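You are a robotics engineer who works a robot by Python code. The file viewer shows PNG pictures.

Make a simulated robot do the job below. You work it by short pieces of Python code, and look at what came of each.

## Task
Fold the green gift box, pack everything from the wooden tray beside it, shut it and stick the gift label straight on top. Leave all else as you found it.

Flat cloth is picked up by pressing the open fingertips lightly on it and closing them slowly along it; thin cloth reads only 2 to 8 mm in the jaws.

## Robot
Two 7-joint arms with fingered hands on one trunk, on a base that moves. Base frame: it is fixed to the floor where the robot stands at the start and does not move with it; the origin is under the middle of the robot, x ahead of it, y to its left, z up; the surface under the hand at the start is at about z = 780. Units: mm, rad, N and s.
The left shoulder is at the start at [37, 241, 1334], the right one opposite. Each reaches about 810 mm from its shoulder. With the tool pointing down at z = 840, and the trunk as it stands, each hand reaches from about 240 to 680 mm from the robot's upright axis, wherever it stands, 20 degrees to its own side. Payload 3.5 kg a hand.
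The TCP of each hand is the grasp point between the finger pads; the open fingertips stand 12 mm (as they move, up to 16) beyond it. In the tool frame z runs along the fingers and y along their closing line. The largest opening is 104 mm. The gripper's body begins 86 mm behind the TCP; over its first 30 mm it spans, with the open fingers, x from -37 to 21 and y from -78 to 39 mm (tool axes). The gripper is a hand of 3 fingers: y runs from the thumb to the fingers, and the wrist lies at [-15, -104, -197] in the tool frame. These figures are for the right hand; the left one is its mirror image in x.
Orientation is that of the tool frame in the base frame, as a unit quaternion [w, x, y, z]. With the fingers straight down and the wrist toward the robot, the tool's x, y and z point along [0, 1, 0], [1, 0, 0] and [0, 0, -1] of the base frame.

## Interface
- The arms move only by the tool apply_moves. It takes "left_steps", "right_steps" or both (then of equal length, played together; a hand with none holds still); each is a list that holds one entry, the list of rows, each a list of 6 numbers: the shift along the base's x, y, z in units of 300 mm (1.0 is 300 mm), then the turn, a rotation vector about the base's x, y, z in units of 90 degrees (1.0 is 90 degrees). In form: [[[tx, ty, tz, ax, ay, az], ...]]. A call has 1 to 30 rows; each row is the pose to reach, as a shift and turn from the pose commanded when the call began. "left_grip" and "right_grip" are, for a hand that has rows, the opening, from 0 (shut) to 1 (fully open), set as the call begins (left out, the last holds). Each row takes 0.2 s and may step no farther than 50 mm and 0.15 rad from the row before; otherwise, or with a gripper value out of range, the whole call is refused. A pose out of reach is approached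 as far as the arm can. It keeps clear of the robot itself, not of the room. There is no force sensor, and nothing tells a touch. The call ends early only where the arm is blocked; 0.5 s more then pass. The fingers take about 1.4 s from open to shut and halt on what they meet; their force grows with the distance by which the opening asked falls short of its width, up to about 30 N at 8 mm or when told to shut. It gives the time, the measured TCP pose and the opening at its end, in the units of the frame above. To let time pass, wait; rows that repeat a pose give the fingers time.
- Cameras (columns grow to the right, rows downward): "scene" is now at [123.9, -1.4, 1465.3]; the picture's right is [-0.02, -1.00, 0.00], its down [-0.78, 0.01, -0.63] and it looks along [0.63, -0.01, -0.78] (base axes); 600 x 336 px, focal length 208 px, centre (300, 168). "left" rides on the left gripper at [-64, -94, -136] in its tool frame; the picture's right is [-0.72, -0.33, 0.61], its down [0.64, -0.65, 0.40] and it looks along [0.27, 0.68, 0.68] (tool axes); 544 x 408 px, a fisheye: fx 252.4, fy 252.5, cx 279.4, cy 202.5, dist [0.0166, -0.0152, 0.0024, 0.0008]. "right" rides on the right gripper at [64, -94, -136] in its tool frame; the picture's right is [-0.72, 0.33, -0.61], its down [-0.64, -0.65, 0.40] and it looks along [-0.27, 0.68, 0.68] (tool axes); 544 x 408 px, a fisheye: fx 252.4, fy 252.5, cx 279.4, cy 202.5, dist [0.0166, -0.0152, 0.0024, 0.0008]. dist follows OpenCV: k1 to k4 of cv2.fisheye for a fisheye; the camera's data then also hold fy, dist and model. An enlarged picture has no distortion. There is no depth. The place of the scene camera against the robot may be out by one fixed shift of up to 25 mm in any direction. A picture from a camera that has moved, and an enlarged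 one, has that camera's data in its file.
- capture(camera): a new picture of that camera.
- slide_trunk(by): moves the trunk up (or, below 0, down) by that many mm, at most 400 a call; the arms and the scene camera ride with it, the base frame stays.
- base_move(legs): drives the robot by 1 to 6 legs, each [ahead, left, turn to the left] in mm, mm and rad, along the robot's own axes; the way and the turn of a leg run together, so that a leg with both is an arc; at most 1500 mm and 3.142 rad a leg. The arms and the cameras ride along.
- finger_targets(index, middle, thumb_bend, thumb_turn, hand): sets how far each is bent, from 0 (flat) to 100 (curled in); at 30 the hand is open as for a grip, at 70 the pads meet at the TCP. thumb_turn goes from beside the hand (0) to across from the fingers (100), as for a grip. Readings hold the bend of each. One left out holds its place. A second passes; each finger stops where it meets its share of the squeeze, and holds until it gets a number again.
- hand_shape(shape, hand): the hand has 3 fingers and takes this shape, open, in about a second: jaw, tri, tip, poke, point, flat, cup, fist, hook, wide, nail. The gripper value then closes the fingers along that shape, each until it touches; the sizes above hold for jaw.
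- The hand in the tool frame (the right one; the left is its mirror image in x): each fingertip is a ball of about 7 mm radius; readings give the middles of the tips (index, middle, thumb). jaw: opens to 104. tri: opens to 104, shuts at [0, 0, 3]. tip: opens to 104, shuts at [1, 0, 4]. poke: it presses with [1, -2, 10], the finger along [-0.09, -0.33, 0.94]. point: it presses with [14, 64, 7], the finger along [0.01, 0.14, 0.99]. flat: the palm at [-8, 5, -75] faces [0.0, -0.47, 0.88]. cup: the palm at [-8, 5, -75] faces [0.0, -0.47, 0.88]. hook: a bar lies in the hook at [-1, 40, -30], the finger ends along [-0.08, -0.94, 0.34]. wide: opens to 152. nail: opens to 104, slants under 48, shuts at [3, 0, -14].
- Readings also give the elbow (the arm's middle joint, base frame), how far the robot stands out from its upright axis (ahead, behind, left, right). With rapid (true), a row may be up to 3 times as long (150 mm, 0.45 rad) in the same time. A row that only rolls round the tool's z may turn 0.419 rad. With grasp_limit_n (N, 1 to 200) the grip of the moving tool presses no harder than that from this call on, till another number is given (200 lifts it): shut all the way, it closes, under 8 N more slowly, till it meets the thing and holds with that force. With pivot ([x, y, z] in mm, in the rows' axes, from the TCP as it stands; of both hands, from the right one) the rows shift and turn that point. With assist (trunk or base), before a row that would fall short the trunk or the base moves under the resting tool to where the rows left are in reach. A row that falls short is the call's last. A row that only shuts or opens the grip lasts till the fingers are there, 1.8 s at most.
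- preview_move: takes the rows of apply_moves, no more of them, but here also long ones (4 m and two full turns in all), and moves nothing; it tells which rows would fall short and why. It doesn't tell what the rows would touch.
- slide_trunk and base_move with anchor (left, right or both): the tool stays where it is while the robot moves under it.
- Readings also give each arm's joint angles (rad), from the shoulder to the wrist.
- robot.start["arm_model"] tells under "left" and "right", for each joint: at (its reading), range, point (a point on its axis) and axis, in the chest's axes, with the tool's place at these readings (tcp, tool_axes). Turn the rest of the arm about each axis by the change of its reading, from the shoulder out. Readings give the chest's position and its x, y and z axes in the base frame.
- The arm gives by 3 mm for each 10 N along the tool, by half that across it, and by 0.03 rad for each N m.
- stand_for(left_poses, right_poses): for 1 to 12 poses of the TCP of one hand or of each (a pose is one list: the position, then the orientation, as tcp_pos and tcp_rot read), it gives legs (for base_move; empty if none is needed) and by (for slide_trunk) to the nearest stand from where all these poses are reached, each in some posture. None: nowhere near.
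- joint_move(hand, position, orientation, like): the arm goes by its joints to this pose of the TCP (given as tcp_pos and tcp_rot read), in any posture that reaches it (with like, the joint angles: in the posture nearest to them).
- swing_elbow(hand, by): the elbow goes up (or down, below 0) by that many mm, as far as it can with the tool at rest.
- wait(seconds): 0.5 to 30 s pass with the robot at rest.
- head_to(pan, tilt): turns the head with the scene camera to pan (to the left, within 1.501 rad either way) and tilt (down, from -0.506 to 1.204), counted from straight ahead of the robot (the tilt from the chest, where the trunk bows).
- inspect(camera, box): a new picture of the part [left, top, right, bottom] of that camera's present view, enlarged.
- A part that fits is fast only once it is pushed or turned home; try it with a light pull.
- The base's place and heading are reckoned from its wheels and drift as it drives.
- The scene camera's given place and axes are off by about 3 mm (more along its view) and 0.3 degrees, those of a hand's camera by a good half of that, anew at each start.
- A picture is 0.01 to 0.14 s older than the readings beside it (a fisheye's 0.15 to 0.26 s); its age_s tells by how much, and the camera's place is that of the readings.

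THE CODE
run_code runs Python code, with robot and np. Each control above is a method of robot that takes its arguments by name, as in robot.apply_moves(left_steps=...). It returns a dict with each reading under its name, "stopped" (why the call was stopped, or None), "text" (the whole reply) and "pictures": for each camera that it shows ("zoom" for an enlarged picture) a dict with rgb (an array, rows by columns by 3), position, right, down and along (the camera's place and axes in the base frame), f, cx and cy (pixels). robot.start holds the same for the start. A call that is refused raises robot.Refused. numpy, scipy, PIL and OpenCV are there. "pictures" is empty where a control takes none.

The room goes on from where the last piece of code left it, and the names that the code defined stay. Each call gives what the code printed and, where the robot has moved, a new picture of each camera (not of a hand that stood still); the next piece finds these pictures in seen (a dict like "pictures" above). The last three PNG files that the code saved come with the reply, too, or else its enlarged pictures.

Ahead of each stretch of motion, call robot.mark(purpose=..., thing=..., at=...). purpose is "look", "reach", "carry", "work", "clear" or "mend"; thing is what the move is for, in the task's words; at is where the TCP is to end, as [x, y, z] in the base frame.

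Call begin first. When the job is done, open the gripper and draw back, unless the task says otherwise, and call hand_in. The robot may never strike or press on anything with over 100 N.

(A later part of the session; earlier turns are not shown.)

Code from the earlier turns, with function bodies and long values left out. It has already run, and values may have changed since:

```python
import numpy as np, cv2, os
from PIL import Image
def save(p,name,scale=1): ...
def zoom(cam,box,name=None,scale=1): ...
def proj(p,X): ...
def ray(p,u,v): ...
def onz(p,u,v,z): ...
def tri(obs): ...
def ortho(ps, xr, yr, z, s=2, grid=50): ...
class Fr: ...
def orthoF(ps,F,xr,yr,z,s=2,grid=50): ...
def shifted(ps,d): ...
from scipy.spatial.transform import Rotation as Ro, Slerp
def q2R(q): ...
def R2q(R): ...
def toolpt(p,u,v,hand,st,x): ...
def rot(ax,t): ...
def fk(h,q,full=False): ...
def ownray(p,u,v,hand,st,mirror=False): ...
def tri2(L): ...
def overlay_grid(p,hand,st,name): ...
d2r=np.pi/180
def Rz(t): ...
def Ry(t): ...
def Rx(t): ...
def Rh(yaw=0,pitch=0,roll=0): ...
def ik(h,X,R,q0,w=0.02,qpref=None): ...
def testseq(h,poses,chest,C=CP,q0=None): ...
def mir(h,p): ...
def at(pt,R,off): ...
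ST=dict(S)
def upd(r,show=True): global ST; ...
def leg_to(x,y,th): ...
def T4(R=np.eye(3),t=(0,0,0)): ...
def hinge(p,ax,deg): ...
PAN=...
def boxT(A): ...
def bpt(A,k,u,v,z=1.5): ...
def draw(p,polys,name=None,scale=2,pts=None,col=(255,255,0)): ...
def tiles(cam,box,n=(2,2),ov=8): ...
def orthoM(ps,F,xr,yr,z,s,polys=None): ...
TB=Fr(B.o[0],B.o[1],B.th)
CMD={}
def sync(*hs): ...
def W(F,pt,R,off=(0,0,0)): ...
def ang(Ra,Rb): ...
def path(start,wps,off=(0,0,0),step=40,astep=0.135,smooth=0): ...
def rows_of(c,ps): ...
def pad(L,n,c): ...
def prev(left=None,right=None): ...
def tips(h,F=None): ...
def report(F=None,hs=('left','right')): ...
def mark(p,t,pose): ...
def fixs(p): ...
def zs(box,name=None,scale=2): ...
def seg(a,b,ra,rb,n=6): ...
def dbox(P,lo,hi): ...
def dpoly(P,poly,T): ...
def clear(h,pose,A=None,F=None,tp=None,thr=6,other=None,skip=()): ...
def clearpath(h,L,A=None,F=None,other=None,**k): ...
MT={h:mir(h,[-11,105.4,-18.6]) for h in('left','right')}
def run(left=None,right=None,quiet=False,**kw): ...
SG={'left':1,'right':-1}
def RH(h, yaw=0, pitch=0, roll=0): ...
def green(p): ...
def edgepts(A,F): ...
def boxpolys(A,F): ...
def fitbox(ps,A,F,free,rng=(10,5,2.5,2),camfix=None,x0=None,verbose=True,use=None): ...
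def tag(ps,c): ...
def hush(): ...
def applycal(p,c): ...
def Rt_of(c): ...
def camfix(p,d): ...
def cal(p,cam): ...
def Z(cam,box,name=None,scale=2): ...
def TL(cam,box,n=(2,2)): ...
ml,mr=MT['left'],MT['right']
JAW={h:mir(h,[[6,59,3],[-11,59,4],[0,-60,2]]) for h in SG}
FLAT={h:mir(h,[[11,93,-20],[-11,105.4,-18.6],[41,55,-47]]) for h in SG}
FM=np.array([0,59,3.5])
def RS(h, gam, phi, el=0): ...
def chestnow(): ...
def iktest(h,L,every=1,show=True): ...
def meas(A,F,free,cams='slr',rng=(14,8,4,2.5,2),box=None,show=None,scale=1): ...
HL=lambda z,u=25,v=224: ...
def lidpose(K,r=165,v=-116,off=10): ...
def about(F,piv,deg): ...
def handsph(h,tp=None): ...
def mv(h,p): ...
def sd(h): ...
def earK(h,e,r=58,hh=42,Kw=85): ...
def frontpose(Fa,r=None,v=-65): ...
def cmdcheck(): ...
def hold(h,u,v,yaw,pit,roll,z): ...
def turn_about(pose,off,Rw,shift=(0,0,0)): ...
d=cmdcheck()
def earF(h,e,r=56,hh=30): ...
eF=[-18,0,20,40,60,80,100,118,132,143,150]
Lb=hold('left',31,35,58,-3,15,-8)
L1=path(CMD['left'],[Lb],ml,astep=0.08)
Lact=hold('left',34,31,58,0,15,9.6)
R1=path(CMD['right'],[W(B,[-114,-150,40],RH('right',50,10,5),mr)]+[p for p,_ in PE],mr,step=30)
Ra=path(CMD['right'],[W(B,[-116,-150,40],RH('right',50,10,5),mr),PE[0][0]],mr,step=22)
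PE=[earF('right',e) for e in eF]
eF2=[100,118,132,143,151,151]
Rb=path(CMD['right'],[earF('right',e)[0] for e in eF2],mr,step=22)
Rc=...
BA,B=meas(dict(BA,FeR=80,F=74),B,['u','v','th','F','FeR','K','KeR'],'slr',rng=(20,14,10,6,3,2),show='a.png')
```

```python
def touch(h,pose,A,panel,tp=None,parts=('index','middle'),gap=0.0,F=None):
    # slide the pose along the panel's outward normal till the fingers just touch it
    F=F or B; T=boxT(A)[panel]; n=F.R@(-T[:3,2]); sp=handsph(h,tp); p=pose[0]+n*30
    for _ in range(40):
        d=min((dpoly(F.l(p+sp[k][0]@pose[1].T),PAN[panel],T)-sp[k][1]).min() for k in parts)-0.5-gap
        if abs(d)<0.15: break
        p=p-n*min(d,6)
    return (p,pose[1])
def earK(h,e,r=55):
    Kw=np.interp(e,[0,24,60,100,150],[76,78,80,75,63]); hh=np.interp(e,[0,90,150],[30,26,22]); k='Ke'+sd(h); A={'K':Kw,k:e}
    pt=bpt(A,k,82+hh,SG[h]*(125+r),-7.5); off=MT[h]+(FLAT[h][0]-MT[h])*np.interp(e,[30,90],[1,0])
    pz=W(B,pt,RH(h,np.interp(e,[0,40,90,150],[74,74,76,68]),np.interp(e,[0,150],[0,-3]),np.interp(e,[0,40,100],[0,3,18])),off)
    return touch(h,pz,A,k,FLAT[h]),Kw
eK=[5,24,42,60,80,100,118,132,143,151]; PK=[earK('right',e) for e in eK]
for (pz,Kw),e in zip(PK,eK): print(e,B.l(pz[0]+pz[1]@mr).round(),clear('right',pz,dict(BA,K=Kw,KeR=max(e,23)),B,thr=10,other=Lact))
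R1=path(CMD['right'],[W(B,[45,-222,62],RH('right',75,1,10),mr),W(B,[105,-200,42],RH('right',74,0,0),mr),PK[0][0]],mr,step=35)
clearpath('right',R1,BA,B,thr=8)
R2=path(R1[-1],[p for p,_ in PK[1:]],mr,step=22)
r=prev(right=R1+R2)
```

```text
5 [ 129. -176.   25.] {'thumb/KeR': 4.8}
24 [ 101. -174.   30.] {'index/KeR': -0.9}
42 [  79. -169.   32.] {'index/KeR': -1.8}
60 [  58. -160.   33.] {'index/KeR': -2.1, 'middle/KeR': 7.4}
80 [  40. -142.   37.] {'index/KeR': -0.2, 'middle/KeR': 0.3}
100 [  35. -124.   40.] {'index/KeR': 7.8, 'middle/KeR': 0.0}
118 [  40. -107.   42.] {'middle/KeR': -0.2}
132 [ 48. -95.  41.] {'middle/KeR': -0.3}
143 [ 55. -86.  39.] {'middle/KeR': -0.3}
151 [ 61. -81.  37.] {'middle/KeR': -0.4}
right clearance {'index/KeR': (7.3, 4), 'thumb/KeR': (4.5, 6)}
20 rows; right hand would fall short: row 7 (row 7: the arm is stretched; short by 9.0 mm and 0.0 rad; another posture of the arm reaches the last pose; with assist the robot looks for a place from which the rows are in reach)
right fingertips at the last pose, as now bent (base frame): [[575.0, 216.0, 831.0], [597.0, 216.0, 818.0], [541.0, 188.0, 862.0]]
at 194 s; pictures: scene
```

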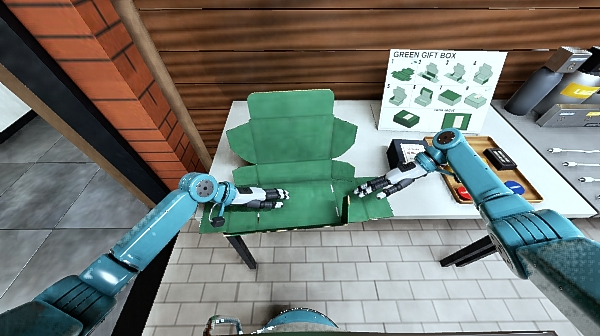

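```python
def earK(h,e,r=56):
    Kw=np.interp(e,[0,24,60,100,150],[74,76,80,75,63]); hh=np.interp(e,[0,90,150],[30,26,22]); k='Ke'+sd(h); A={'K':Kw,k:e}
    pt=bpt(A,k,82+hh,SG[h]*(125+r),-7.5); off=MT[h]+(FLAT[h][0]-MT[h])*np.interp(e,[30,90],[1,0])
    pz=W(B,pt,RH(h,np.interp(e,[15,45,90,150],[68,72,76,68]),np.interp(e,[0,150],[0,-3]),np.interp(e,[0,40,100],[0,3,18])),off)
    return touch(h,pz,A,k,FLAT[h]),Kw
eK=[14,28,44,60,80,100,118,132,143,151,151]; PK=[earK('right',e) for e in eK]
for (pz,Kw),e in list(zip(PK,eK))[:3]: print(e,B.l(pz[0]+pz[1]@mr).round(),clear('right',pz,dict(BA,K=Kw if e>20 else 72,KeR=max(e,23)),B,thr=10,other=Lact))
R1=path(CMD['right'],[W(B,[45,-222,62],RH('right',72,1,10),mr),W(B,[105,-205,42],RH('right',68,0,0),mr),PK[0][0]],mr,step=35)
c=clearpath('right',R1,BA,B,thr=8)
R2=path(R1[-1],[p for p,_ in PK[1:5]],mr,step=22); R3=path(R2[-1],[p for p,_ in PK[5:]],mr,step=22)
r=prev(right=R1+R2+R3)
if 'every row is in reach' in r['text'] and min([v[0] for v in c.values()]+[9])>0:
    mark('work','green gift box: back right ear',R2[-1]); r=run(right=R1+R2)
    BA,B=meas(dict(BA,KeR=80,K=80,lid=9),B,['u','v','th','K','lid','KeR'],'sl',rng=(25,20,14,10,6,3,2),show='a.png'); report()
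```

```text
14 [ 120. -181.   27.] {'index/KeR': 7.6, 'thumb/KeR': 8.7}
28 [  98. -176.   31.] {'index/KeR': -1.3}
44 [  77. -170.   33.] {'index/KeR': -1.7}
right clearance {'index/KeR': (7.7, 5)}
18 rows; every row is in reach
right fingertips at the last pose, as now bent (base frame): [[574.0, 217.0, 831.0], [596.0, 217.0, 818.0], [541.0, 189.0, 862.0]]
right tcp [  -4.  -241.5   26.5] err [-1.8 -0.4  1.6] 0.005 tips [[14.4, -146.6, 49.9], [37.8, -142.6, 39.9], [-17.2, -177.9, 79.5]] open 95.9 bend [0.0, 0.0, 70.0, 0.0] q [0.75, 0.44, -0.42, 1.04, 1.24, -1.56, -1.21] elbow [-250. -345.  245.]
fit n 415 med 0.6 delta {'u': 0.2, 'v': 0.45, 'th': -0.15, 'K': -3.91, 'lid': 1.5, 'KeR': 3.99} | pose in TB [-168.8   -1.4] 4.11 {'K': 76.1, 'lid': 10.5, 'KeR': 84.0, 'WR': 12.0, 'F': 65.4, 'SR': 0.0, 'BR': 0.0, 'IR': 0.0, 'FeL': -0.8, 'FeR': 78.5} {'lid': 10, 'tuck': 64, 'WL': 27, 'KeL': 25, 'FeL': 7, 'IL': 34, 'WR': 59, 'K': 5, 'KeR': 41, 'SR': 13, 'FeR': 39, 'IR': 33, 'base': 4, 'F': 43, 'SL': 11}
left tcp [-34.5 112.5  -9.3] err [ 2.7 -2.5  8.3] 0.062 tips [[11.0, 27.0, 17.1], [34.2, 30.5, 7.6], [-30.5, 50.1, 46.3]] open 95.9 bend [1.0, 0.0, 70.0, 0.0] q [0.41, 0.46, -0.57, 1.58, 1.03, -1.1, -0.46] elbow [-278.  378.  195.]
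right tcp [  -3.6 -241.9   26.5] err [-1.8 -0.4  1.6] 0.005 tips [[14.6, -147.0, 49.9], [38.0, -143.0, 39.9], [-16.9, -178.4, 79.5]] open 95.9 bend [0.0, 0.0, 70.0, 0.0] q [0.75, 0.44, -0.42, 1.04, 1.24, -1.56, -1.21] elbow [-249. -346.  245.]
at 197 s; pictures: scene, right, a.png
```

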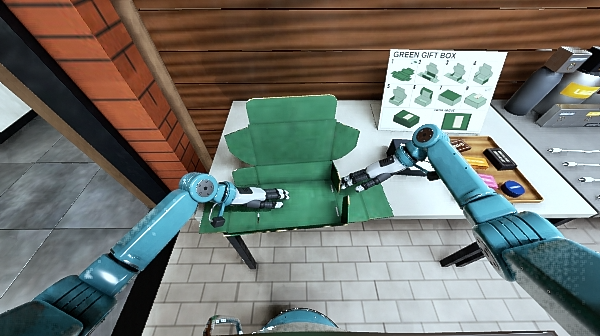

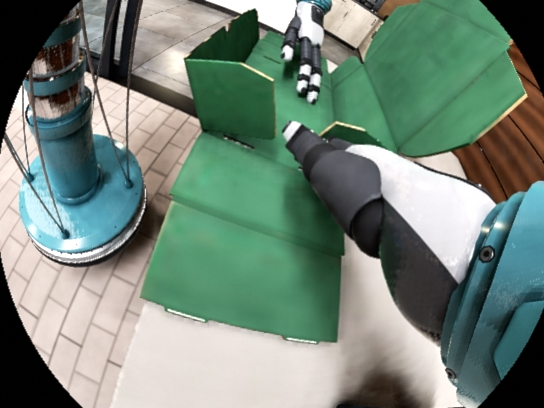

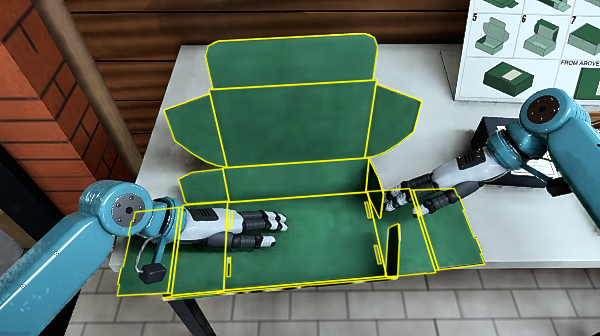

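```python
mark('work','green gift box: back right ear',R3[-1]); r=run(right=R3)
A2,B_=meas(dict(BA,KeR=148,K=62),B,['K','lid','KeR'],'sl',rng=(25,20,14,10,6,3,2))
Rc=path(CMD['right'],[PK[7][0],W(B,[30,-125,45],RH('right',74,-1,18),mr),W(B,[22,-172,52],RH('right',72,0,14),mr)],mr,step=35)
mark('clear','green gift box: back right ear',Rc[-1]); r=run(right=Rc)
BA,B=meas(dict(BA,KeR=80,K=A2['K'],lid=A2['lid']),B,['u','v','th','F','FeR','K','KeR','lid'],'slr',rng=(20,14,10,6,3,2),show='a.png'); report()
```

```text
right tcp [   6.5 -172.5   27.6] err [ 0.   0.5 -0.4] 0.014 tips [[39.5, -81.3, 49.4], [60.0, -79.2, 37.9], [5.4, -109.0, 82.3]] open 95.9 bend [1.0, 0.0, 70.0, 0.0] q [0.76, 0.32, -0.45, 1.05, 1.18, -1.52, -0.97] elbow [-237. -312.  236.]
fit n 485 med 0.64 delta {'K': 11.03, 'lid': -0.92, 'KeR': 55.79} | pose in TB [-168.8   -1.4] 4.11 {'K': 73.0, 'lid': 9.6, 'KeR': 203.8, 'WR': 12.0, 'F': 65.4, 'SR': 0.0, 'BR': 0.0, 'IR': 0.0, 'FeL': -0.8, 'FeR': 78.5} {'lid': 10, 'tuck': 65, 'WL': 36, 'KeL': 29, 'IL': 32, 'WR': 74, 'base': 5, 'K': 27, 'KeR': 25, 'SR': 32, 'IR': 57, 'FeR': 43, 'F': 38, 'FeL': 4, 'SL': 8}
right tcp [ -23.7 -266.5   38. ] err [1.3 1.1 1.4] 0.005 tips [[1.8, -173.9, 64.0], [24.3, -168.9, 56.2], [-32.9, -204.5, 93.6]] open 95.9 bend [1.0, 0.0, 70.0, 0.0] q [0.66, 0.52, -0.34, 1.16, 1.3, -1.6, -1.16] elbow [-276. -372.  241.]
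fit n 650 med 0.7 delta {'u': 0.35, 'v': 0.03, 'th': 0.07, 'F': -1.14, 'FeR': 0.9, 'K': -2.5, 'KeR': 0.09, 'lid': 1.17} | pose in TB [-168.4   -1.3] 4.18 {'K': 70.5, 'lid': 10.7, 'KeR': 80.1, 'WR': 12.0, 'F': 64.2, 'SR': 0.0, 'BR': 0.0, 'IR': 0.0, 'FeL': -0.8, 'FeR': 79.4} {'lid': 12, 'tuck': 93, 'WL': 56, 'KeL': 42, 'FeL': 23, 'IL': 56, 'WR': 92, 'KeR': 33, 'SR': 31, 'FeR': 54, 'IR': 68, 'base': 2, 'F': 75, 'K': 3, 'SL': 10}
left tcp [-34.7 112.3  -9.3] err [ 2.7 -2.7  8.3] 0.063 tips [[10.8, 26.9, 17.2], [34.1, 30.4, 7.8], [-30.7, 50.0, 46.4]] open 95.9 bend [1.0, 0.0, 70.0, 0.0] q [0.41, 0.46, -0.57, 1.58, 1.03, -1.1, -0.46] elbow [-277.  374.  195.]
right tcp [ -24.4 -266.5   38. ] err [1.3 1.1 1.4] 0.005 tips [[1.2, -174.0, 64.0], [23.8, -169.0, 56.2], [-33.5, -204.4, 93.6]] open 95.9 bend [1.0, 0.0, 70.0, 0.0] q [0.66, 0.52, -0.34, 1.16, 1.3, -1.6, -1.16] elbow [-277. -372.  241.]
at 200 s; pictures: scene, right, a.png
```

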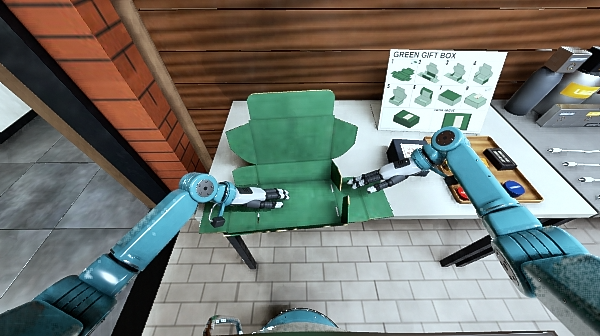

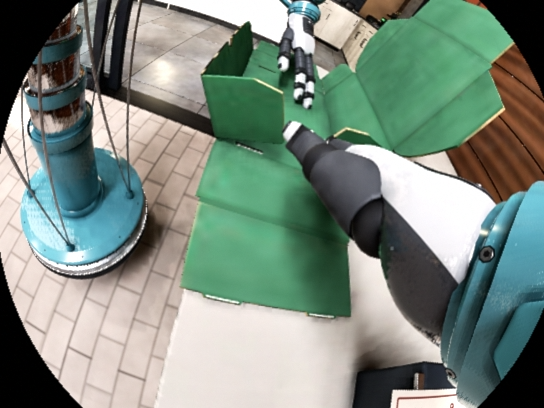

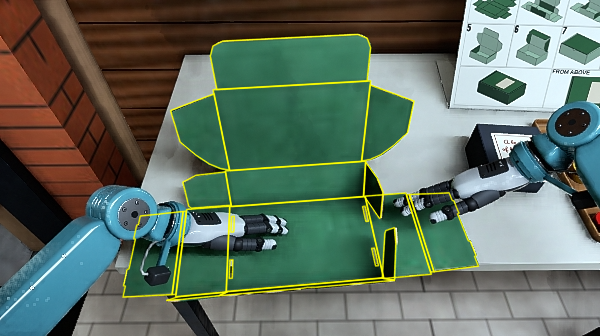

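```python
mark('reach','green gift box: back wall',B.w([70,-110,85]))
r=upd(robot.hand_shape(shape='jaw',hand='right'),False)
Rk=RS('right',8,58,-10)
R1=path(CMD['right'],[W(B,[50,-195,50],RS('right',15,105,-45),FM),W(B,[122,-180,48],Rk,FM),W(B,[126,-108,46],Rk,FM)+(30,)],FM,step=40)
c=clearpath('right',R1,BA,B,tp=JAW['right'],thr=12,other=Lact)
R2=path(R1[-1],[W(B,[112,-108,47],Rk,FM),W(B,[97,-108,47],Rk,FM),W(B,[82,-108,47],Rk,FM)],FM,step=8)
print(clear('right',R2[-3],dict(BA,K=91),B,tp=JAW['right'],thr=12)); print(clear('left',Lact,dict(BA,K=93,lid=16),B,thr=15,skip=('base',)))
r=prev(right=R1+R2); report()
```

```text
right clearance {'index/K': (6.7, 21), 'index/KeR': (6.7, 21), 'index/WR': (10.4, 21)}
{'index/K': 1.2, 'index/KeR': 1.4, 'middle/K': 1.7, 'middle/KeR': 2.8}
{'index/table': 14.0, 'middle/table': 3.8}
28 rows; every row is in reach
right fingertips at the last pose, as now bent (base frame): [[620.0, 188.0, 833.0], [612.0, 188.0, 818.0], [529.0, 216.0, 893.0]]
left tcp [-34.6 112.3  -9.3] err [ 2.8 -2.7  8.3] 0.063 tips [[10.9, 26.9, 17.2], [34.2, 30.5, 7.8], [-30.6, 50.0, 46.4]] open 95.9 bend [1.0, 0.0, 70.0, 0.0] q [0.41, 0.46, -0.57, 1.58, 1.03, -1.1, -0.46] elbow [-277.  374.  195.]
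right tcp [ -24.4 -266.2   37.8] err [1.3 1.4 1.2] 0.006 tips [[-11.8, -206.9, 37.4], [3.0, -212.7, 31.1], [-50.0, -314.1, 36.1]] open 100.1 bend [29.0, 29.0, 32.0, 90.0] q [0.66, 0.52, -0.34, 1.16, 1.3, -1.6, -1.16] elbow [-274. -369.  239.]
at 201 s; pictures: scene, right
```

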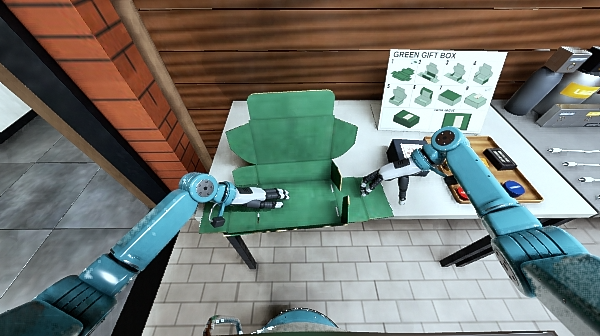

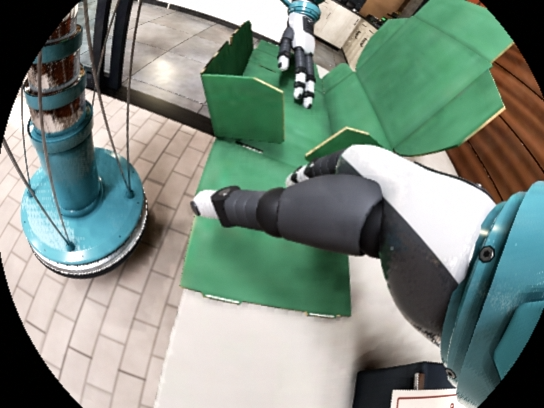

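```python
Lh=CMD['left']; Ll=(Lh[0]+[0,0,9],Lh[1])
L1=[Lh]*(len(R1)-4)+path(Lh,[Ll+(3,)],ml)
mark('work','green gift box: back wall upright',R2[-1]); r=run(left=L1,right=R1+R2)
BA,B=meas(dict(BA,K=92,lid=14),about(B,tips('left')[1],-3),['u','v','th','F','K','KeR','lid'],'sl',rng=(25,20,14,10,6,3,2),show='a.png'); report()
print('edge u at v=-250,0,250:',[round(float(np.interp(v,[B.l(TB.w([-219,w,0]))[1] for w in(-400,400)],[B.l(TB.w([-219,w,0]))[0] for w in(-400,400)])),1) for v in(-250,0,250)])
```

```text
left tcp [-35.3 113.8  -4.3] err [ 2.1 -1.2  4.3] 0.038 tips [[11.0, 28.1, 19.7], [32.6, 30.9, 8.4], [-30.1, 50.4, 50.1]] open 95.9 bend [1.0, 1.0, 70.0, 0.0] q [0.42, 0.47, -0.58, 1.6, 1.01, -1.14, -0.42] elbow [-274.  377.  200.]
right tcp [ 33.  -99.   77.5] err [ 0.3  0.1 -0.9] 0.01 tips [[87.6, -109.1, 51.9], [77.9, -108.8, 38.0], [-15.4, -83.9, 106.7]] open 98.4 bend [29.0, 29.0, 34.0, 97.0] q [0.24, 0.27, -0.21, 1.55, 1.15, -0.85, 0.89] elbow [-368. -296.  166.]
fit n 385 med 0.63 delta {'u': -9.47, 'v': -0.4, 'th': 0.83, 'F': 6.15, 'K': -5.77, 'KeR': -3.52, 'lid': 2.04} | pose in TB [-179.6   -0.3] 2.01 {'K': 86.2, 'lid': 16.0, 'KeR': 76.6, 'WR': 12.0, 'F': 70.4, 'SR': 0.0, 'BR': 0.0, 'IR': 0.0, 'FeL': -0.8, 'FeR': 79.4} {'lid': 13, 'tuck': 50, 'WL': 23, 'KeL': 26, 'IL': 19, 'base': 29, 'F': 67, 'SL': 8, 'WR': 51, 'K': 5, 'FeR': 39, 'KeR': 18, 'SR': 4, 'IR': 17, 'FeL': 16}
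left tcp [-28.5 110.9  -4.3] err [ 2.1 -1.2  4.3] 0.038 tips [[21.0, 27.1, 19.7], [42.6, 30.7, 8.4], [-20.8, 47.8, 50.1]] open 95.9 bend [1.0, 1.0, 70.0, 0.0] q [0.42, 0.47, -0.58, 1.6, 1.01, -1.14, -0.42] elbow [-277.  365.  200.]
right tcp [ 47.9 -99.1  77.5] err [ 0.3  0.1 -0.9] 0.01 tips [[102.8, -107.1, 51.9], [93.1, -107.2, 38.0], [-1.1, -85.9, 106.7]] open 98.4 bend [29.0, 29.0, 34.0, 97.0] q [0.24, 0.27, -0.21, 1.55, 1.15, -0.85, 0.89] elbow [-345. -311.  166.]
edge u at v=-250,0,250: [-48.2, -39.4, -30.7]
at 207 s; pictures: scene, right, left, a.png
```

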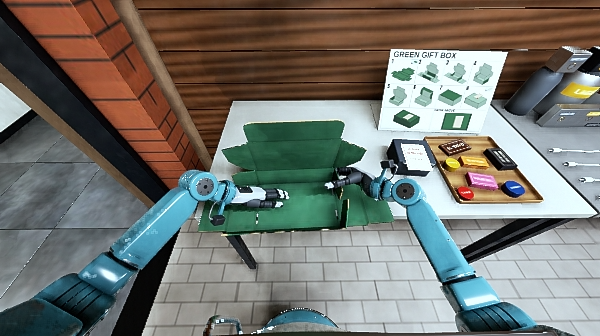

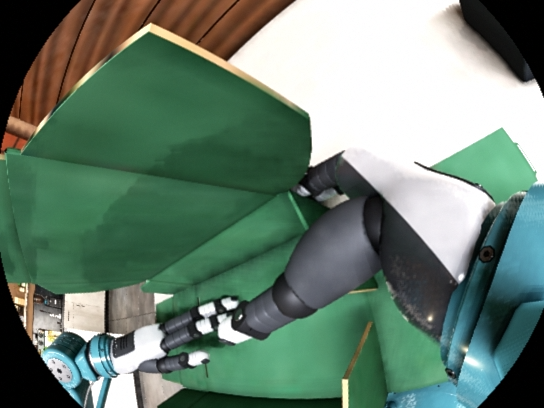

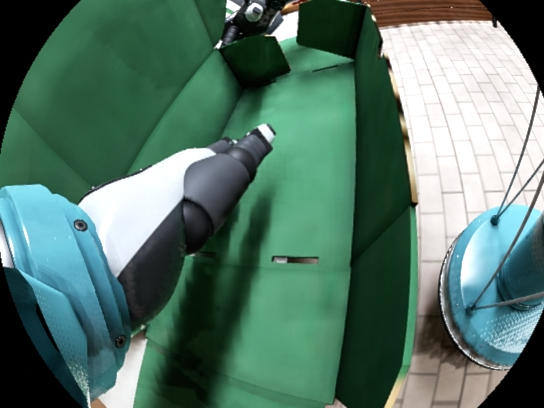

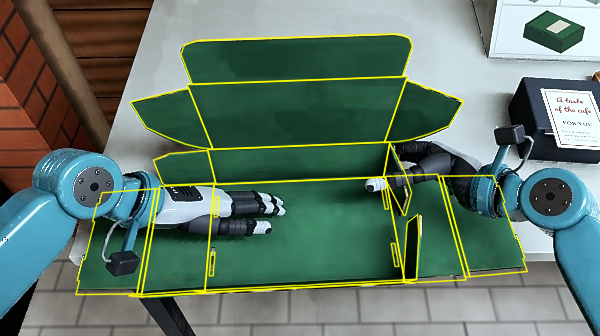

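```python
def grab(A,F,cams='slr'):
    ps=[];P=np.concatenate(list(boxpolys(A,F).values()));sb=None
    for c,cam in(('s','scene'),('l','left'),('r','right')):
        if c not in cams: continue
        full=cal(robot.capture(camera=cam)['pictures'][cam],cam); uv=proj(full,P); Wd,Hd=(600,336) if c=='s' else (544,408)
        uv=uv[np.isfinite(uv).all(1)]; lo=np.clip(uv.min(0)-15,0,[Wd,Hd]); hi=np.clip(uv.max(0)+15,0,[Wd,Hd])
        if (hi-lo).min()<30: continue
        n=(max(1,int(np.ceil((hi[0]-lo[0])/(110 if c=='s' else 150)))),max(1,int(np.ceil((hi[1]-lo[1])/(62 if c=='s' else 150)))))
        ps+=TL(cam,[lo[0],lo[1],hi[0],hi[1]],n)
        if c=='s': sb=[int(max(0,lo[0]-10)),int(max(0,lo[1]-5)),int(min(600,hi[0]+10)),int(min(336,hi[1]+5))]
    return ps,sb
ps,sb=grab(BA,B,'slr')
Bg=Fr(*TB.w([-174,-1,0])[:2],TB.th+2*d2r)
for sel in('s','l','r'):
    A2,B_,d=fitbox([p for p in ps if p['cam']==sel],dict(BA,K=92,lid=13,F=64),Bg,['u','v','th','F','K','KeR','lid'],rng=(6,4,3,2))
A2,B_,d=fitbox(ps,dict(BA,K=92,lid=13,F=64),Bg,['u','v','th','F','K','KeR','lid'],rng=(6,4,3,2))
draw(Z('scene',sb),boxpolys(A2,B_),'a.png',2)
```

```text
fit n 226 med 0.34 delta {'u': -5.62, 'v': 0.94, 'th': 0.04, 'F': 4.86, 'K': -5.44, 'KeR': 0.84, 'lid': 2.62} | pose in TB [-179.7   -0.3] 2.04 {'K': 86.6, 'lid': 15.6, 'KeR': 77.4, 'WR': 12.0, 'F': 68.9, 'SR': 0.0, 'BR': 0.0, 'IR': 0.0, 'FeL': -0.8, 'FeR': 79.4} {'lid': 4, 'tuck': 47, 'WL': 26, 'KeL': 26, 'IL': 10, 'base': 27, 'SL': 9, 'WR': 25, 'K': 4, 'FeR': 26, 'KeR': 9, 'SR': 4, 'IR': 9}
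fit n 167 med 0.66 delta {'u': 2.37, 'v': 0.02, 'th': -0.25, 'F': 0.17, 'K': -0.33, 'KeR': 2.5, 'lid': 2.5} | pose in TB [-171.6   -0.9] 1.75 {'K': 91.7, 'lid': 15.5, 'KeR': 79.1, 'WR': 12.0, 'F': 64.2, 'SR': 0.0, 'BR': 0.0, 'IR': 0.0, 'FeL': -0.8, 'FeR': 79.4} {'lid': 7, 'base': 2, 'F': 47, 'K': 2, 'FeL': 10, 'SL': 8, 'IL': 41, 'FeR': 26, 'KeR': 9, 'IR': 12, 'KeL': 2, 'SR': 1}
fit n 319 med 0.6 delta {'u': -0.44, 'v': 0.39, 'th': 0.23, 'F': 0.07, 'K': -1.51, 'KeR': -5.25, 'lid': -1.42} | pose in TB [-174.5   -0.6] 2.23 {'K': 90.5, 'lid': 11.6, 'KeR': 71.3, 'WR': 12.0, 'F': 64.1, 'SR': 0.0, 'BR': 0.0, 'IR': 0.0, 'FeL': -0.8, 'FeR': 79.4} {'WR': 31, 'F': 44, 'K': 12, 'lid': 4, 'tuck': 6, 'FeL': 38, 'KeL': 31, 'SL': 3, 'IL': 54, 'WL': 27, 'FeR': 18, 'KeR': 13, 'SR': 13, 'IR': 25}
fit n 677 med 0.67 delta {'u': -0.46, 'v': 0.41, 'th': 0.22, 'F': 0.28, 'K': -1.66, 'KeR': -4.59, 'lid': -1.17} | pose in TB [-174.5   -0.6] 2.22 {'K': 90.3, 'lid': 11.8, 'KeR': 72.0, 'WR': 12.0, 'F': 64.3, 'SR': 0.0, 'BR': 0.0, 'IR': 0.0, 'FeL': -0.8, 'FeR': 79.4} {'lid': 17, 'tuck': 58, 'WL': 52, 'KeL': 47, 'IL': 90, 'FeL': 65, 'WR': 83, 'K': 22, 'FeR': 63, 'KeR': 32, 'SR': 22, 'IR': 52, 'base': 4, 'F': 58, 'SL': 12}
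at 207 s; pictures: a.png
```

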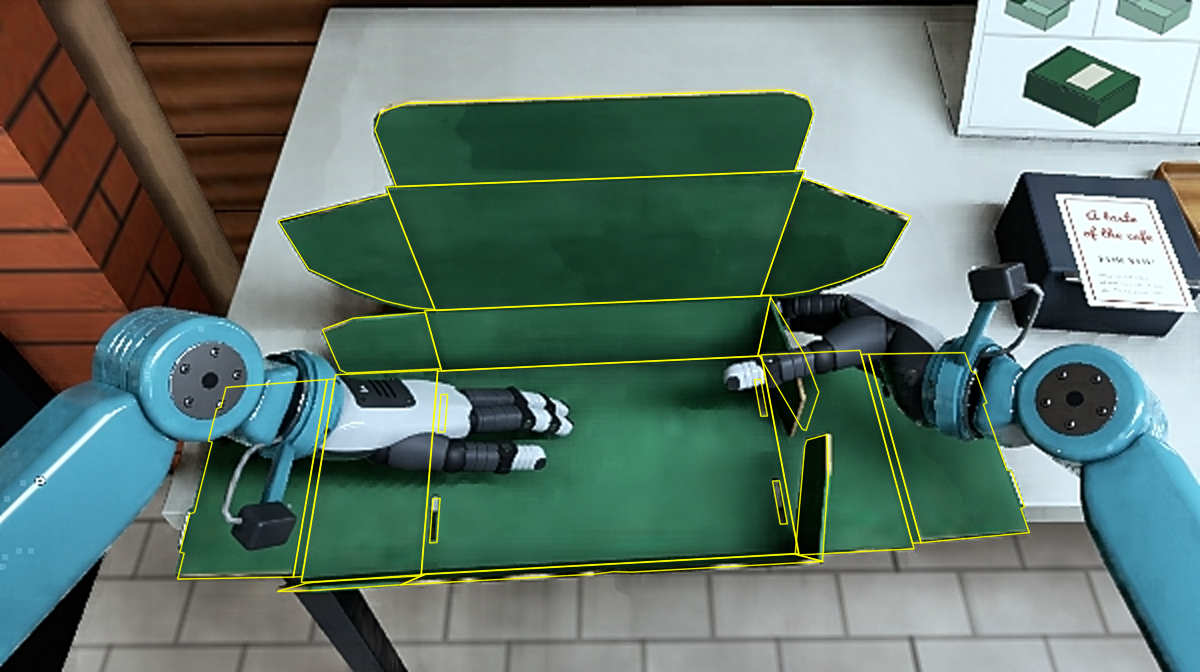

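```python
B=B_; BA={k:float(v) for k,v in A2.items()}; BA['KeR']=79
def JG(h,g):
    return mir(h,[[6,7+52*g,4],[-11,7+52*g,4.5],[0,-8-52*g,3]])
def FMg(g): return np.array([0,7+52*g,4.])
R1=path(CMD['right'],[(CMD['right'][0]+B.R@[-7,0,0],CMD['right'][1],4)],FM); R1=R1+[R1[-1]]
mark('work','green gift box: back wall upright',R1[-1]); r=run(right=R1,quiet=True)
Rf=RS('right',-6,90,-12)
R2=path(CMD['right'],[W(B,[108,-112,50],Rk,FM)+(20,),W(B,[108,-178,52],RS('right',6,66,-10),FM),W(B,[-40,-200,55],RS('right',-2,84,-12),FM),W(B,[-134,-165,48],Rf,FM),W(B,[-130,-106,42],Rf,FM)+(30,)],FM,step=42)
L1=path(CMD['left'],[Lh+(3,)],ml)
c=clearpath('right',R2,dict(BA,K=84),B,tp=JAW['right'],thr=10)
r=prev(left=L1,right=R2)
if 'every row is in reach' in r['text']:
    mark('reach','green gift box: front wall upright',R2[-1]); r=run(left=L1,right=R2)
    BA,B=meas(dict(BA,K=82),B,['u','v','th','F','K','KeR','lid'],'slr',rng=(14,10,6,3,2),show='a.png'); report()
def edgeu(): print('edge u at v=-250,0,250:',[round(float(np.interp(v,[B.l(TB.w([-219,w,0]))[1] for w in(-400,400)],[B.l(TB.w([-219,w,0]))[0] for w in(-400,400)])),1) for v in(-250,0,250)])
edgeu()
```

```text
Traceback (most recent call last):
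  File "code76", line 1, in <module>
    B=B_; BA={k:float(v) for k,v in A2.items()}; BA['KeR']=79
                ~~~~~^^^
TypeError: only length-1 arrays can be converted to Python scalars
at 207 s; pictures: none, as the robot has not moved
```

```python
def angs(A): return {k:float(v) for k,v in A.items() if k in PAN}
B=B_; BA=angs(A2); BA['KeR']=79
def JG(h,g):
    return mir(h,[[6,7+52*g,4],[-11,7+52*g,4.5],[0,-8-52*g,3]])
def FMg(g): return np.array([0,7+52*g,4.])
def edgeu(): print('edge u at v=-250,0,250:',[round(float(np.interp(v,[B.l(TB.w([-219,w,0]))[1] for w in(-400,400)],[B.l(TB.w([-219,w,0]))[0] for w in(-400,400)])),1) for v in(-250,0,250)])
def meas(A,F,free,cams='slr',rng=(14,8,4,2.5,2),show=None,scale=1):
    A=angs(A) if not any(k in free for k in('tilt','roll','z')) else A
    ps,sb=grab(A,F,cams); A2,F2,d=fitbox(ps,A,F,free,rng=rng)
    if show: draw(Z('scene',sb),boxpolys(A2,F2),show,scale)
    else: hush()
    return {k:(float(v) if k in PAN else v) for k,v in A2.items()},F2
R1=path(CMD['right'],[(CMD['right'][0]+B.R@[-7,0,0],CMD['right'][1],4)],FM); R1=R1+[R1[-1]]
Rf=RS('right',-6,90,-12)
R2=path(R1[-1],[W(B,[108,-112,50],Rk,FM)+(20,),W(B,[108,-178,52],RS('right',6,66,-10),FM),W(B,[-40,-200,55],RS('right',-2,84,-12),FM),W(B,[-138,-165,48],Rf,FM),W(B,[-134,-106,42],Rf,FM)+(30,)],FM,step=42)
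L1=[CMD['left']]*(len(R1)+2)+path(CMD['left'],[Lh+(3,)],ml)
c=clearpath('right',R2,dict(BA,K=84),Fr(*B.w([-4,0,0])[:2],B.th-1*d2r),tp=JAW['right'],thr=10)
r=prev(left=L1,right=R1+R2)
if 'every row is in reach' in r['text']:
    mark('work','green gift box: back wall upright',R1[-1]); r=run(right=R1,quiet=True)
    mark('reach','green gift box: front wall upright',R2[-1]); r=run(left=L1[len(R1):],right=R2)
    BA,B=meas(dict(BA,K=82),B,['u','v','th','F','K','KeR','lid'],'slr',rng=(14,10,6,3,2),show='a.png'); report()
edgeu()
```

```text
right clearance {'index/K': (-1.1, 0), 'index/KeR': (-0.9, 0), 'index/WR': (8.8, 0), 'middle/K': (2.0, 0), 'middle/KeR': (3.6, 0)}
16 rows; every row is in reach
left fingertips at the last pose, as now bent (base frame): [[550.0, 329.0, 785.0], [571.0, 331.0, 772.0], [510.0, 350.0, 815.0]]
right fingertips at the last pose, as now bent (base frame): [[394.0, 203.0, 830.0], [393.0, 202.0, 813.0], [274.0, 197.0, 822.0]]
left tcp [-31.5 110.9  -9.3] err [ 3.8 -1.9  8.3] 0.057 tips [[17.5, 27.3, 16.7], [40.7, 30.7, 6.9], [-24.8, 48.6, 46.2]] open 95.9 bend [1.0, 0.0, 70.0, 0.0] q [0.41, 0.46, -0.58, 1.59, 1.03, -1.1, -0.45] elbow [-283.  367.  195.]
right tcp [-195.1 -117.4   44.6] err [-2.8 -1.8  1.9] 0.012 tips [[-139.5, -107.8, 50.4], [-136.7, -109.8, 33.6], [-253.4, -120.7, 43.1]] open 97.2 bend [31.0, 30.0, 34.0, 97.0] q [-0.4, 0.21, 0.09, 1.76, 1.78, -1.08, -0.39] elbow [-536. -293.  182.]
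fit n 640 med 0.78 delta {'u': -0.02, 'v': 0.78, 'th': -2.68, 'F': 1.34, 'K': 1.73, 'KeR': 0.59, 'lid': -1.97} | pose in TB [-174.5    0.2] -0.46 {'K': 83.7, 'lid': 9.9, 'KeR': 79.6, 'WR': 12.0, 'F': 65.6, 'SR': 0.0, 'BR': 0.0, 'IR': 0.0, 'FeL': -0.8, 'FeR': 79.4} {'tuck': 80, 'WL': 43, 'KeL': 21, 'SL': 14, 'FeL': 35, 'IL': 41, 'lid': 15, 'WR': 70, 'K': 23, 'FeR': 41, 'KeR': 48, 'SR': 48, 'IR': 84, 'base': 15, 'F': 62}
left tcp [-36.6 108.5  -9.3] err [ 3.9 -1.7  8.3] 0.057 tips [[16.3, 27.3, 16.7], [39.3, 31.8, 6.9], [-26.9, 46.6, 46.2]] open 95.9 bend [1.0, 0.0, 70.0, 0.0] q [0.41, 0.46, -0.58, 1.59, 1.03, -1.1, -0.45] elbow [-300.  353.  195.]
right tcp [-189.3 -127.2   44.6] err [-2.7 -2.   1.9] 0.012 tips [[-134.3, -115.0, 50.4], [-131.3, -116.8, 33.6], [-247.5, -133.2, 43.1]] open 97.2 bend [31.0, 30.0, 34.0, 97.0] q [-0.4, 0.21, 0.09, 1.76, 1.78, -1.08, -0.39] elbow [-522. -319.  182.]
edge u at v=-250,0,250: [-42.5, -44.5, -46.5]
at 215 s; pictures: scene, right, left, a.png
```

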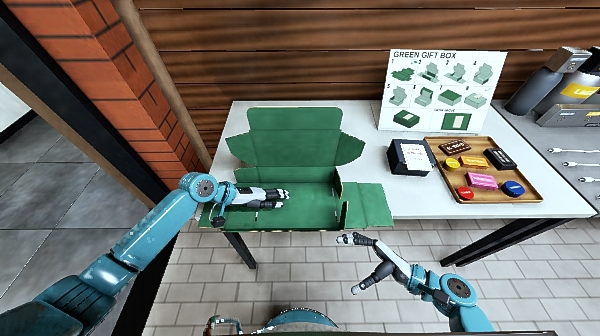

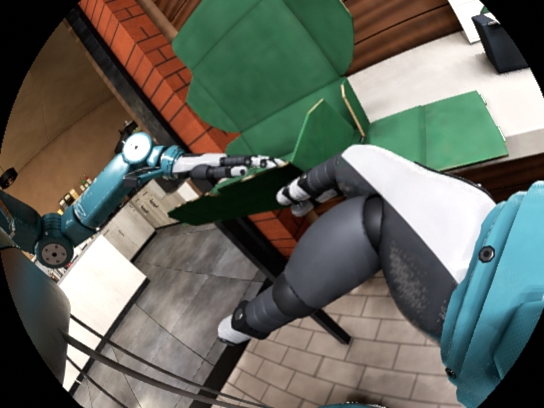

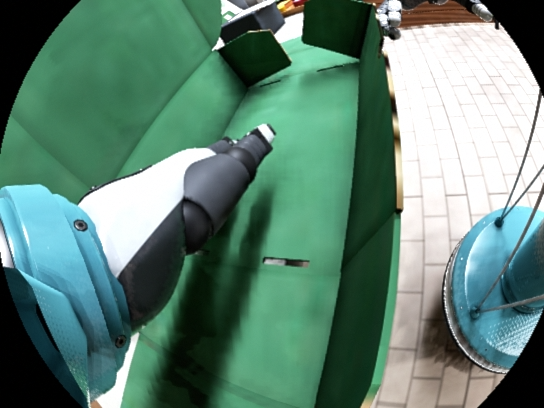

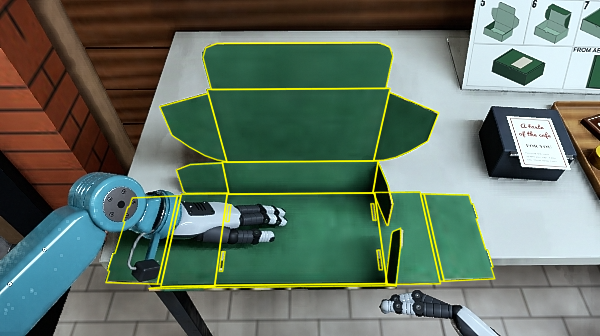

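```python
def slerpR(Ra,Rb,t): return Ro.from_rotvec(Ro.from_matrix(Rb@Ra.T).as_rotvec()*t).as_matrix()@Ra
G1=0.66
def stageA(h,al,rho=100):
    off=np.interp(al,[0,40,88],[16.5,13,9]); a_=al*d2r
    v=128+rho*np.cos(a_)+off*np.sin(a_); z=1.3+rho*np.sin(a_)-off*np.cos(a_)
    u=np.interp(al,[0,15,50,88],[-65,-65,-42,-14])
    R=slerpR(RS(h,8,90,-10),RH(h,76,42,0),np.interp(al,[14,88],[0,1]))
    return W(B,[u,SG[h]*v,z],R,FMg(G1))
def innerpt(phi,r,S=90):
    A={'SR':S,'BR':phi/2,'IR':phi/2}; return bpt(A,'IR',0,-(213.5+r),-7.2)
def stageB(h,phi,g=G1):
    r=np.interp(phi,[20,55,90,180],[26,48,50,48]); p=innerpt(phi,r); p[0]=np.interp(phi,[20,70],[-10,-2]); p[1]*=-SG[h]
    return W(B,p,RH(h,np.interp(phi,[20,90],[78,86]),np.interp(phi,[20,75,135,180],[42,32,0,0]),0),FMg(g))
als=[0,10,20,30,40,50,60,70,79,86,90]; PA=[stageA('right',a_) for a_ in als]
phs=[25,40,55,68,80]; PB=[stageB('right',p) for p in phs]
Lact=(np.array(ST['left_tcp_pos']),q2R(ST['left_tcp_rot'])); Ab=dict(BA,F=77)
for a_,pz in zip(als,PA): print(a_,B.l(pz[0]+pz[1]@FMg(G1)).round(),clear('right',pz,dict(Ab,SR=max(a_-5,0),BR=min(a_,10),IR=min(a_,10),FeR=max(80,a_),KeR=max(80,a_)),B,tp=JG('right',G1),thr=8,other=Lact))
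for p,pz in zip(phs,PB): print(p,B.l(pz[0]+pz[1]@FMg(G1)).round(),clear('right',pz,dict(Ab,SR=90,BR=p/2,IR=p/2,FeR=90,KeR=90),B,tp=JG('right',G1),thr=8,other=Lact))
R1=path(CMD['right'],[W(B,[-116,-100,42],Rf,FM),W(B,[-90,-98,42],Rf,FM)+(9,)],FM,step=20)
R2=path(R1[-1],[W(B,[-120,-110,40],Rf,FM),W(B,[-125,-215,-5],RS('right',4,90,-10),FMg(G1)),W(B,[-108,-228,-30],RS('right',8,90,-10),FMg(G1)),W(B,[-66,-228,-30],RS('right',8,90,-10),FMg(G1))+(21,)],FMg(G1),step=36)
clearpath('right',R2,Ab,B,tp=JG('right',G1),thr=10)
RA=path(R2[-1],PA+PB,FMg(G1),step=30)
r=prev(right=R1+R2+RA)
```

```text
0 [ -65. -228.  -15.] {'index/IR': -10.0, 'middle/table': 2.3, 'middle/IR': 5.6}
10 [ -65. -229.    3.] {'index/BR': 7.2, 'index/IR': -1.3, 'middle/table': 2.3}
20 [ -62. -227.   22.] {'index/BR': 7.8, 'index/IR': -2.0}
30 [ -55. -222.   39.] {'index/IR': -2.4}
40 [ -49. -213.   56.] {'index/IR': -2.7}
50 [ -42. -202.   70.] {'index/IR': -2.8, 'middle/IR': 7.9}
60 [ -35. -188.   82.] {'index/IR': -2.8, 'middle/IR': 5.7}
70 [ -27. -172.   92.] {'index/IR': -2.9, 'middle/BR': 7.0, 'middle/IR': 3.5}
79 [ -21. -157.   98.] {'index/BR': 7.7, 'index/IR': -3.0, 'middle/BR': 6.8, 'middle/IR': 1.7}
86 [ -15. -144.  100.] {'index/BR': 7.1, 'index/IR': -3.3, 'middle/BR': 7.2, 'middle/IR': 0.5}
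90 [ -14. -137.  101.] {'index/BR': 7.0, 'index/IR': -3.4, 'middle/BR': 7.3, 'middle/IR': 0.2}
25 [  -9. -122.  117.] {'index/IR': -0.9, 'middle/IR': 1.7}
40 [  -7. -108.  121.] {'index/IR': -0.6, 'middle/IR': 1.1}
55 [ -4. -91. 121.] {'index/IR': -0.3, 'middle/IR': 0.6}
68 [ -2. -83. 112.] {'index/IR': -0.1, 'middle/IR': 0.2}
80 [ -2. -77. 102.] {'index/IR': 0.1, 'middle/IR': -0.1}
right clearance {'index/IR': (-0.5, 7), 'middle/table': (6.2, 7)}
35 rows; every row is in reach
right fingertips at the last pose, as now bent (base frame): [[518.0, 239.0, 891.0], [535.0, 238.0, 891.0], [504.0, 138.0, 835.0]]
at 217 s; pictures: scene
```

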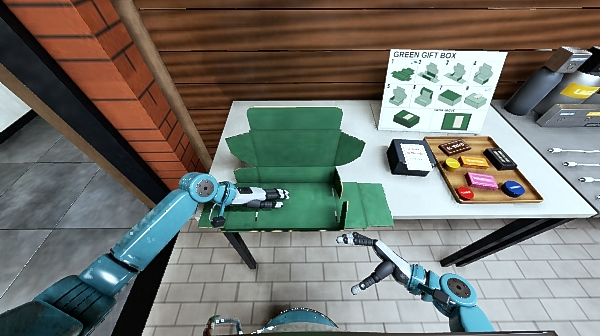

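```python
mark('work','green gift box: front wall upright',R1[-1]); r=run(right=R1)
A2,B_=meas(dict(BA,F=86),B,['F'],'l',rng=(10,6,3,2))
R2=path(CMD['right'],[W(B,[-120,-112,40],Rf,FM),W(B,[-128,-215,-8],RS('right',4,90,-10),FMg(G1)),W(B,[-108,-228,-33],RS('right',8,90,-10),FMg(G1)),W(B,[-68,-228,-33],RS('right',8,90,-10),FMg(G1))+(21,)],FMg(G1),step=36)
mark('reach','green gift box: right side wall',R2[-1]); r=run(right=R2,right_grip=G1)
BA,B=meas(dict(BA,F=77),B,['u','v','th','F','K','FeR','KeR'],'slr',rng=(10,6,3,2)); report(); print(ST['right_fingertips'])
```

```text
right tcp [-150.  -107.9   43.2] err [-1.7 -0.3  0.5] 0.011 tips [[-94.5, -98.4, 48.9], [-92.2, -100.3, 31.9], [-208.4, -111.1, 41.8]] open 96.7 bend [31.0, 31.0, 34.0, 97.0] q [-0.3, 0.22, -0.0, 1.71, 1.77, -0.96, -0.36] elbow [-497. -318.  172.]
fit n 78 med 2.12 delta {'F': 2.7} | pose in TB [-174.5    0.2] -0.46 {'K': 83.7, 'lid': 9.9, 'KeR': 79.6, 'WR': 12.0, 'F': 88.7, 'SR': 0.0, 'BR': 0.0, 'IR': 0.0, 'FeL': -0.8, 'FeR': 79.4} {'base': 6, 'K': 2, 'lid': 1, 'FeL': 7, 'SL': 6, 'IL': 26, 'FeR': 15, 'KeR': 7, 'SR': 5, 'IR': 3}
right tcp [-108.8 -225.4  -31.4] err [0.7 0.8 0.9] 0.005 tips [[-67.6, -226.2, -26.1], [-67.5, -229.3, -43.1], [-149.9, -216.4, -31.7]] open 69.2 bend [43.0, 43.0, 44.0, 99.0] q [-0.12, 0.22, 0.22, 1.15, 2.02, -1.12, -0.68] elbow [-441. -323.  160.]
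fit n 822 med 1.02 delta {'u': 4.33, 'v': -1.2, 'th': 1.34, 'F': 1.45, 'K': -1.11, 'FeR': -3.93, 'KeR': -0.81} | pose in TB [-170.2   -1.1] 0.88 {'K': 82.6, 'lid': 9.9, 'KeR': 78.8, 'WR': 12.0, 'F': 78.4, 'SR': 0.0, 'BR': 0.0, 'IR': 0.0, 'FeL': -0.8, 'FeR': 75.5} {'lid': 18, 'tuck': 91, 'WL': 40, 'KeL': 17, 'SL': 34, 'base': 103, 'F': 106, 'FeL': 33, 'IL': 41, 'WR': 80, 'K': 31, 'KeR': 62, 'SR': 58, 'IR': 80, 'FeR': 28}
left tcp [-38.7 110.3  -7.9] err [ 3.5 -2.1  9.7] 0.057 tips [[12.7, 28.1, 17.9], [35.1, 32.4, 7.3], [-30.2, 48.1, 47.4]] open 95.9 bend [1.0, 0.0, 70.0, 0.0] q [0.41, 0.46, -0.57, 1.58, 1.02, -1.1, -0.44] elbow [-296.  358.  196.]
right tcp [-118.3 -221.5  -31.4] err [0.7 0.8 0.9] 0.005 tips [[-77.2, -223.3, -26.1], [-77.1, -226.3, -43.1], [-159.2, -211.6, -31.7]] open 69.2 bend [43.0, 43.0, 44.0, 99.0] q [-0.12, 0.22, 0.22, 1.15, 2.02, -1.12, -0.68] elbow [-453. -312.  160.]
[[5.9, 40.9, 3.9], [-11.4, 41.4, 3.9], [0.4, -42.0, 3.1]]
at 221 s; pictures: scene, right
```

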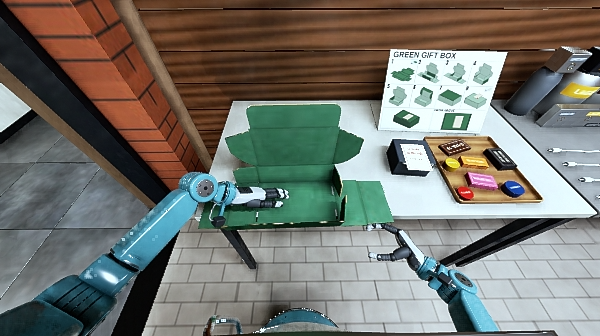

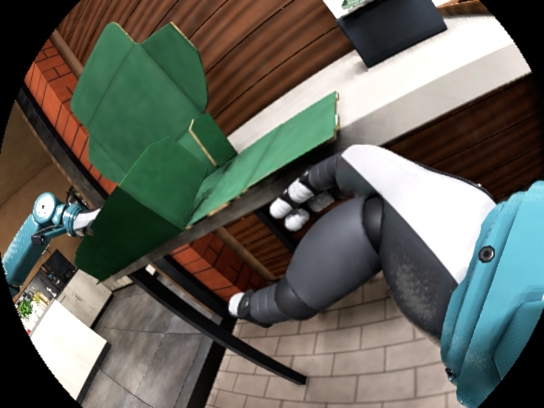

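```python
p=Z('scene',[325,175,425,265]); im1=draw(p,boxpolys(BA,B),None,1,pts=tips('right'))
p2=Z('right',[170,80,370,260]); im2=draw(p2,boxpolys(BA,B),None,1,pts=np.r_[tips('right'),TB.w([[-219,v,0] for v in(-150,-200,-250,-300)])])
Image.fromarray(np.vstack([im1,cv2.resize(im2,(600,600))])).save('a.png')
A2,B_=meas(BA,B,['u','v','th'],'s',rng=(6,4,2.5,2),show='b.png'); edgeu()
```

```text
fit n 335 med 0.71 delta {'u': 0.06, 'v': 1.58, 'th': 0.03} | pose in TB [-170.2    0.5] 0.91 {'K': 82.6, 'lid': 9.9, 'KeR': 78.8, 'WR': 12.0, 'F': 78.4, 'SR': 0.0, 'BR': 0.0, 'IR': 0.0, 'FeL': -0.8, 'FeR': 75.5} {'lid': 4, 'tuck': 51, 'WL': 27, 'KeL': 13, 'SL': 14, 'base': 46, 'F': 50, 'FeL': 19, 'IL': 15, 'WR': 29, 'KeR': 11, 'SR': 23, 'IR': 33}
edge u at v=-250,0,250: [-52.6, -48.8, -45.0]
at 221 s; pictures: a.png, b.png
```

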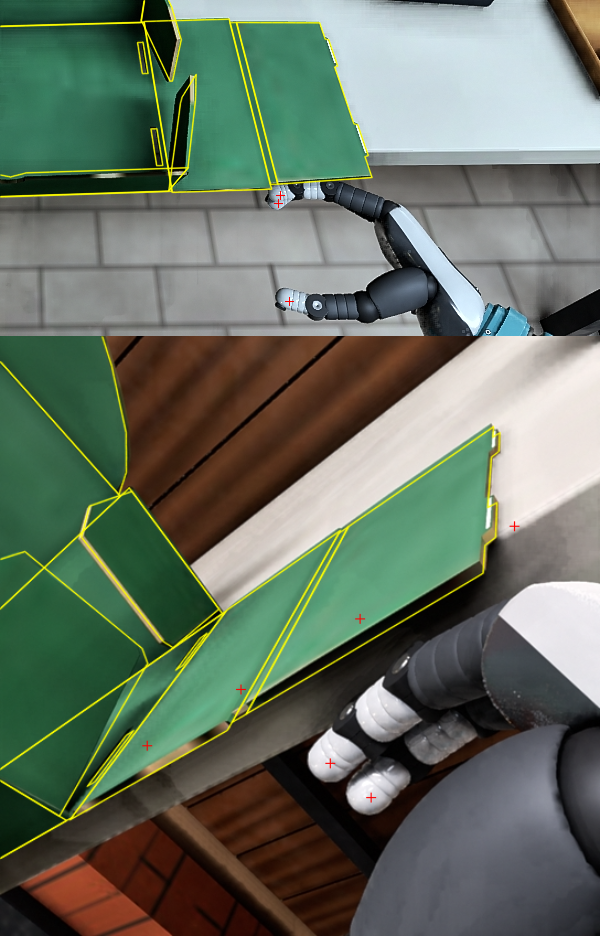

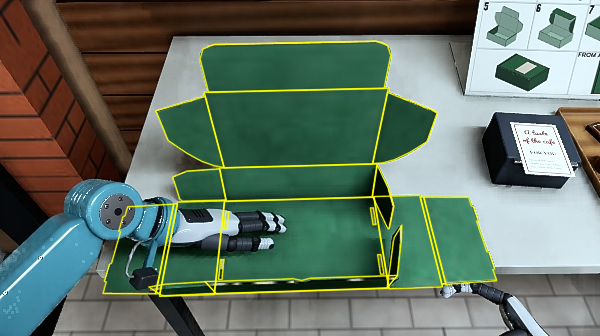

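```python
B=Fr(*TB.w([-170.2,-0.5,0])[:2],TB.th+0.9*d2r)
def stageA(h,al,rho=100,u0=-68):
    off=np.interp(al,[0,40,88],[16.5,13,9]); a_=al*d2r
    v=128+rho*np.cos(a_)+off*np.sin(a_); z=1.3+rho*np.sin(a_)-off*np.cos(a_)
    u=np.interp(al,[0,12,20,50,88],[u0,u0,u0+6,-40,-14])
    R=slerpR(RS(h,20,95,-6),RH(h,76,42,0),np.interp(al,[14,88],[0,1]))
    return W(B,[u,SG[h]*v,z],R,FMg(G1))
als=[-6,2,10,20,30,40,50]; PA=[stageA('right',a_) for a_ in als]
RA=path(CMD['right'],PA,FMg(G1),step=24)
c=clearpath('right',RA,thr=10)
r=prev(right=RA)
if 'every row is in reach' in r['text'] and min([v[0] for v in c.values()]+[9])>2:
    mark('work','green gift box: right side wall',RA[-1]); r=run(right=RA)
    BA,B=meas(dict(BA,SR=44,BR=10,IR=10),B,['u','v','th','F','K','SR','BR','roll'],'slr',rng=(25,20,14,10,6,3,2),show='a.png'); report()
```

```text
right clearance {'middle/table': (-0.8, 4), 'index/table': (8.7, 2)}
12 rows; every row is in reach
right fingertips at the last pose, as now bent (base frame): [[475.0, 105.0, 854.0], [486.0, 98.0, 844.0], [414.0, 92.0, 799.0]]
at 221 s; pictures: scene
```

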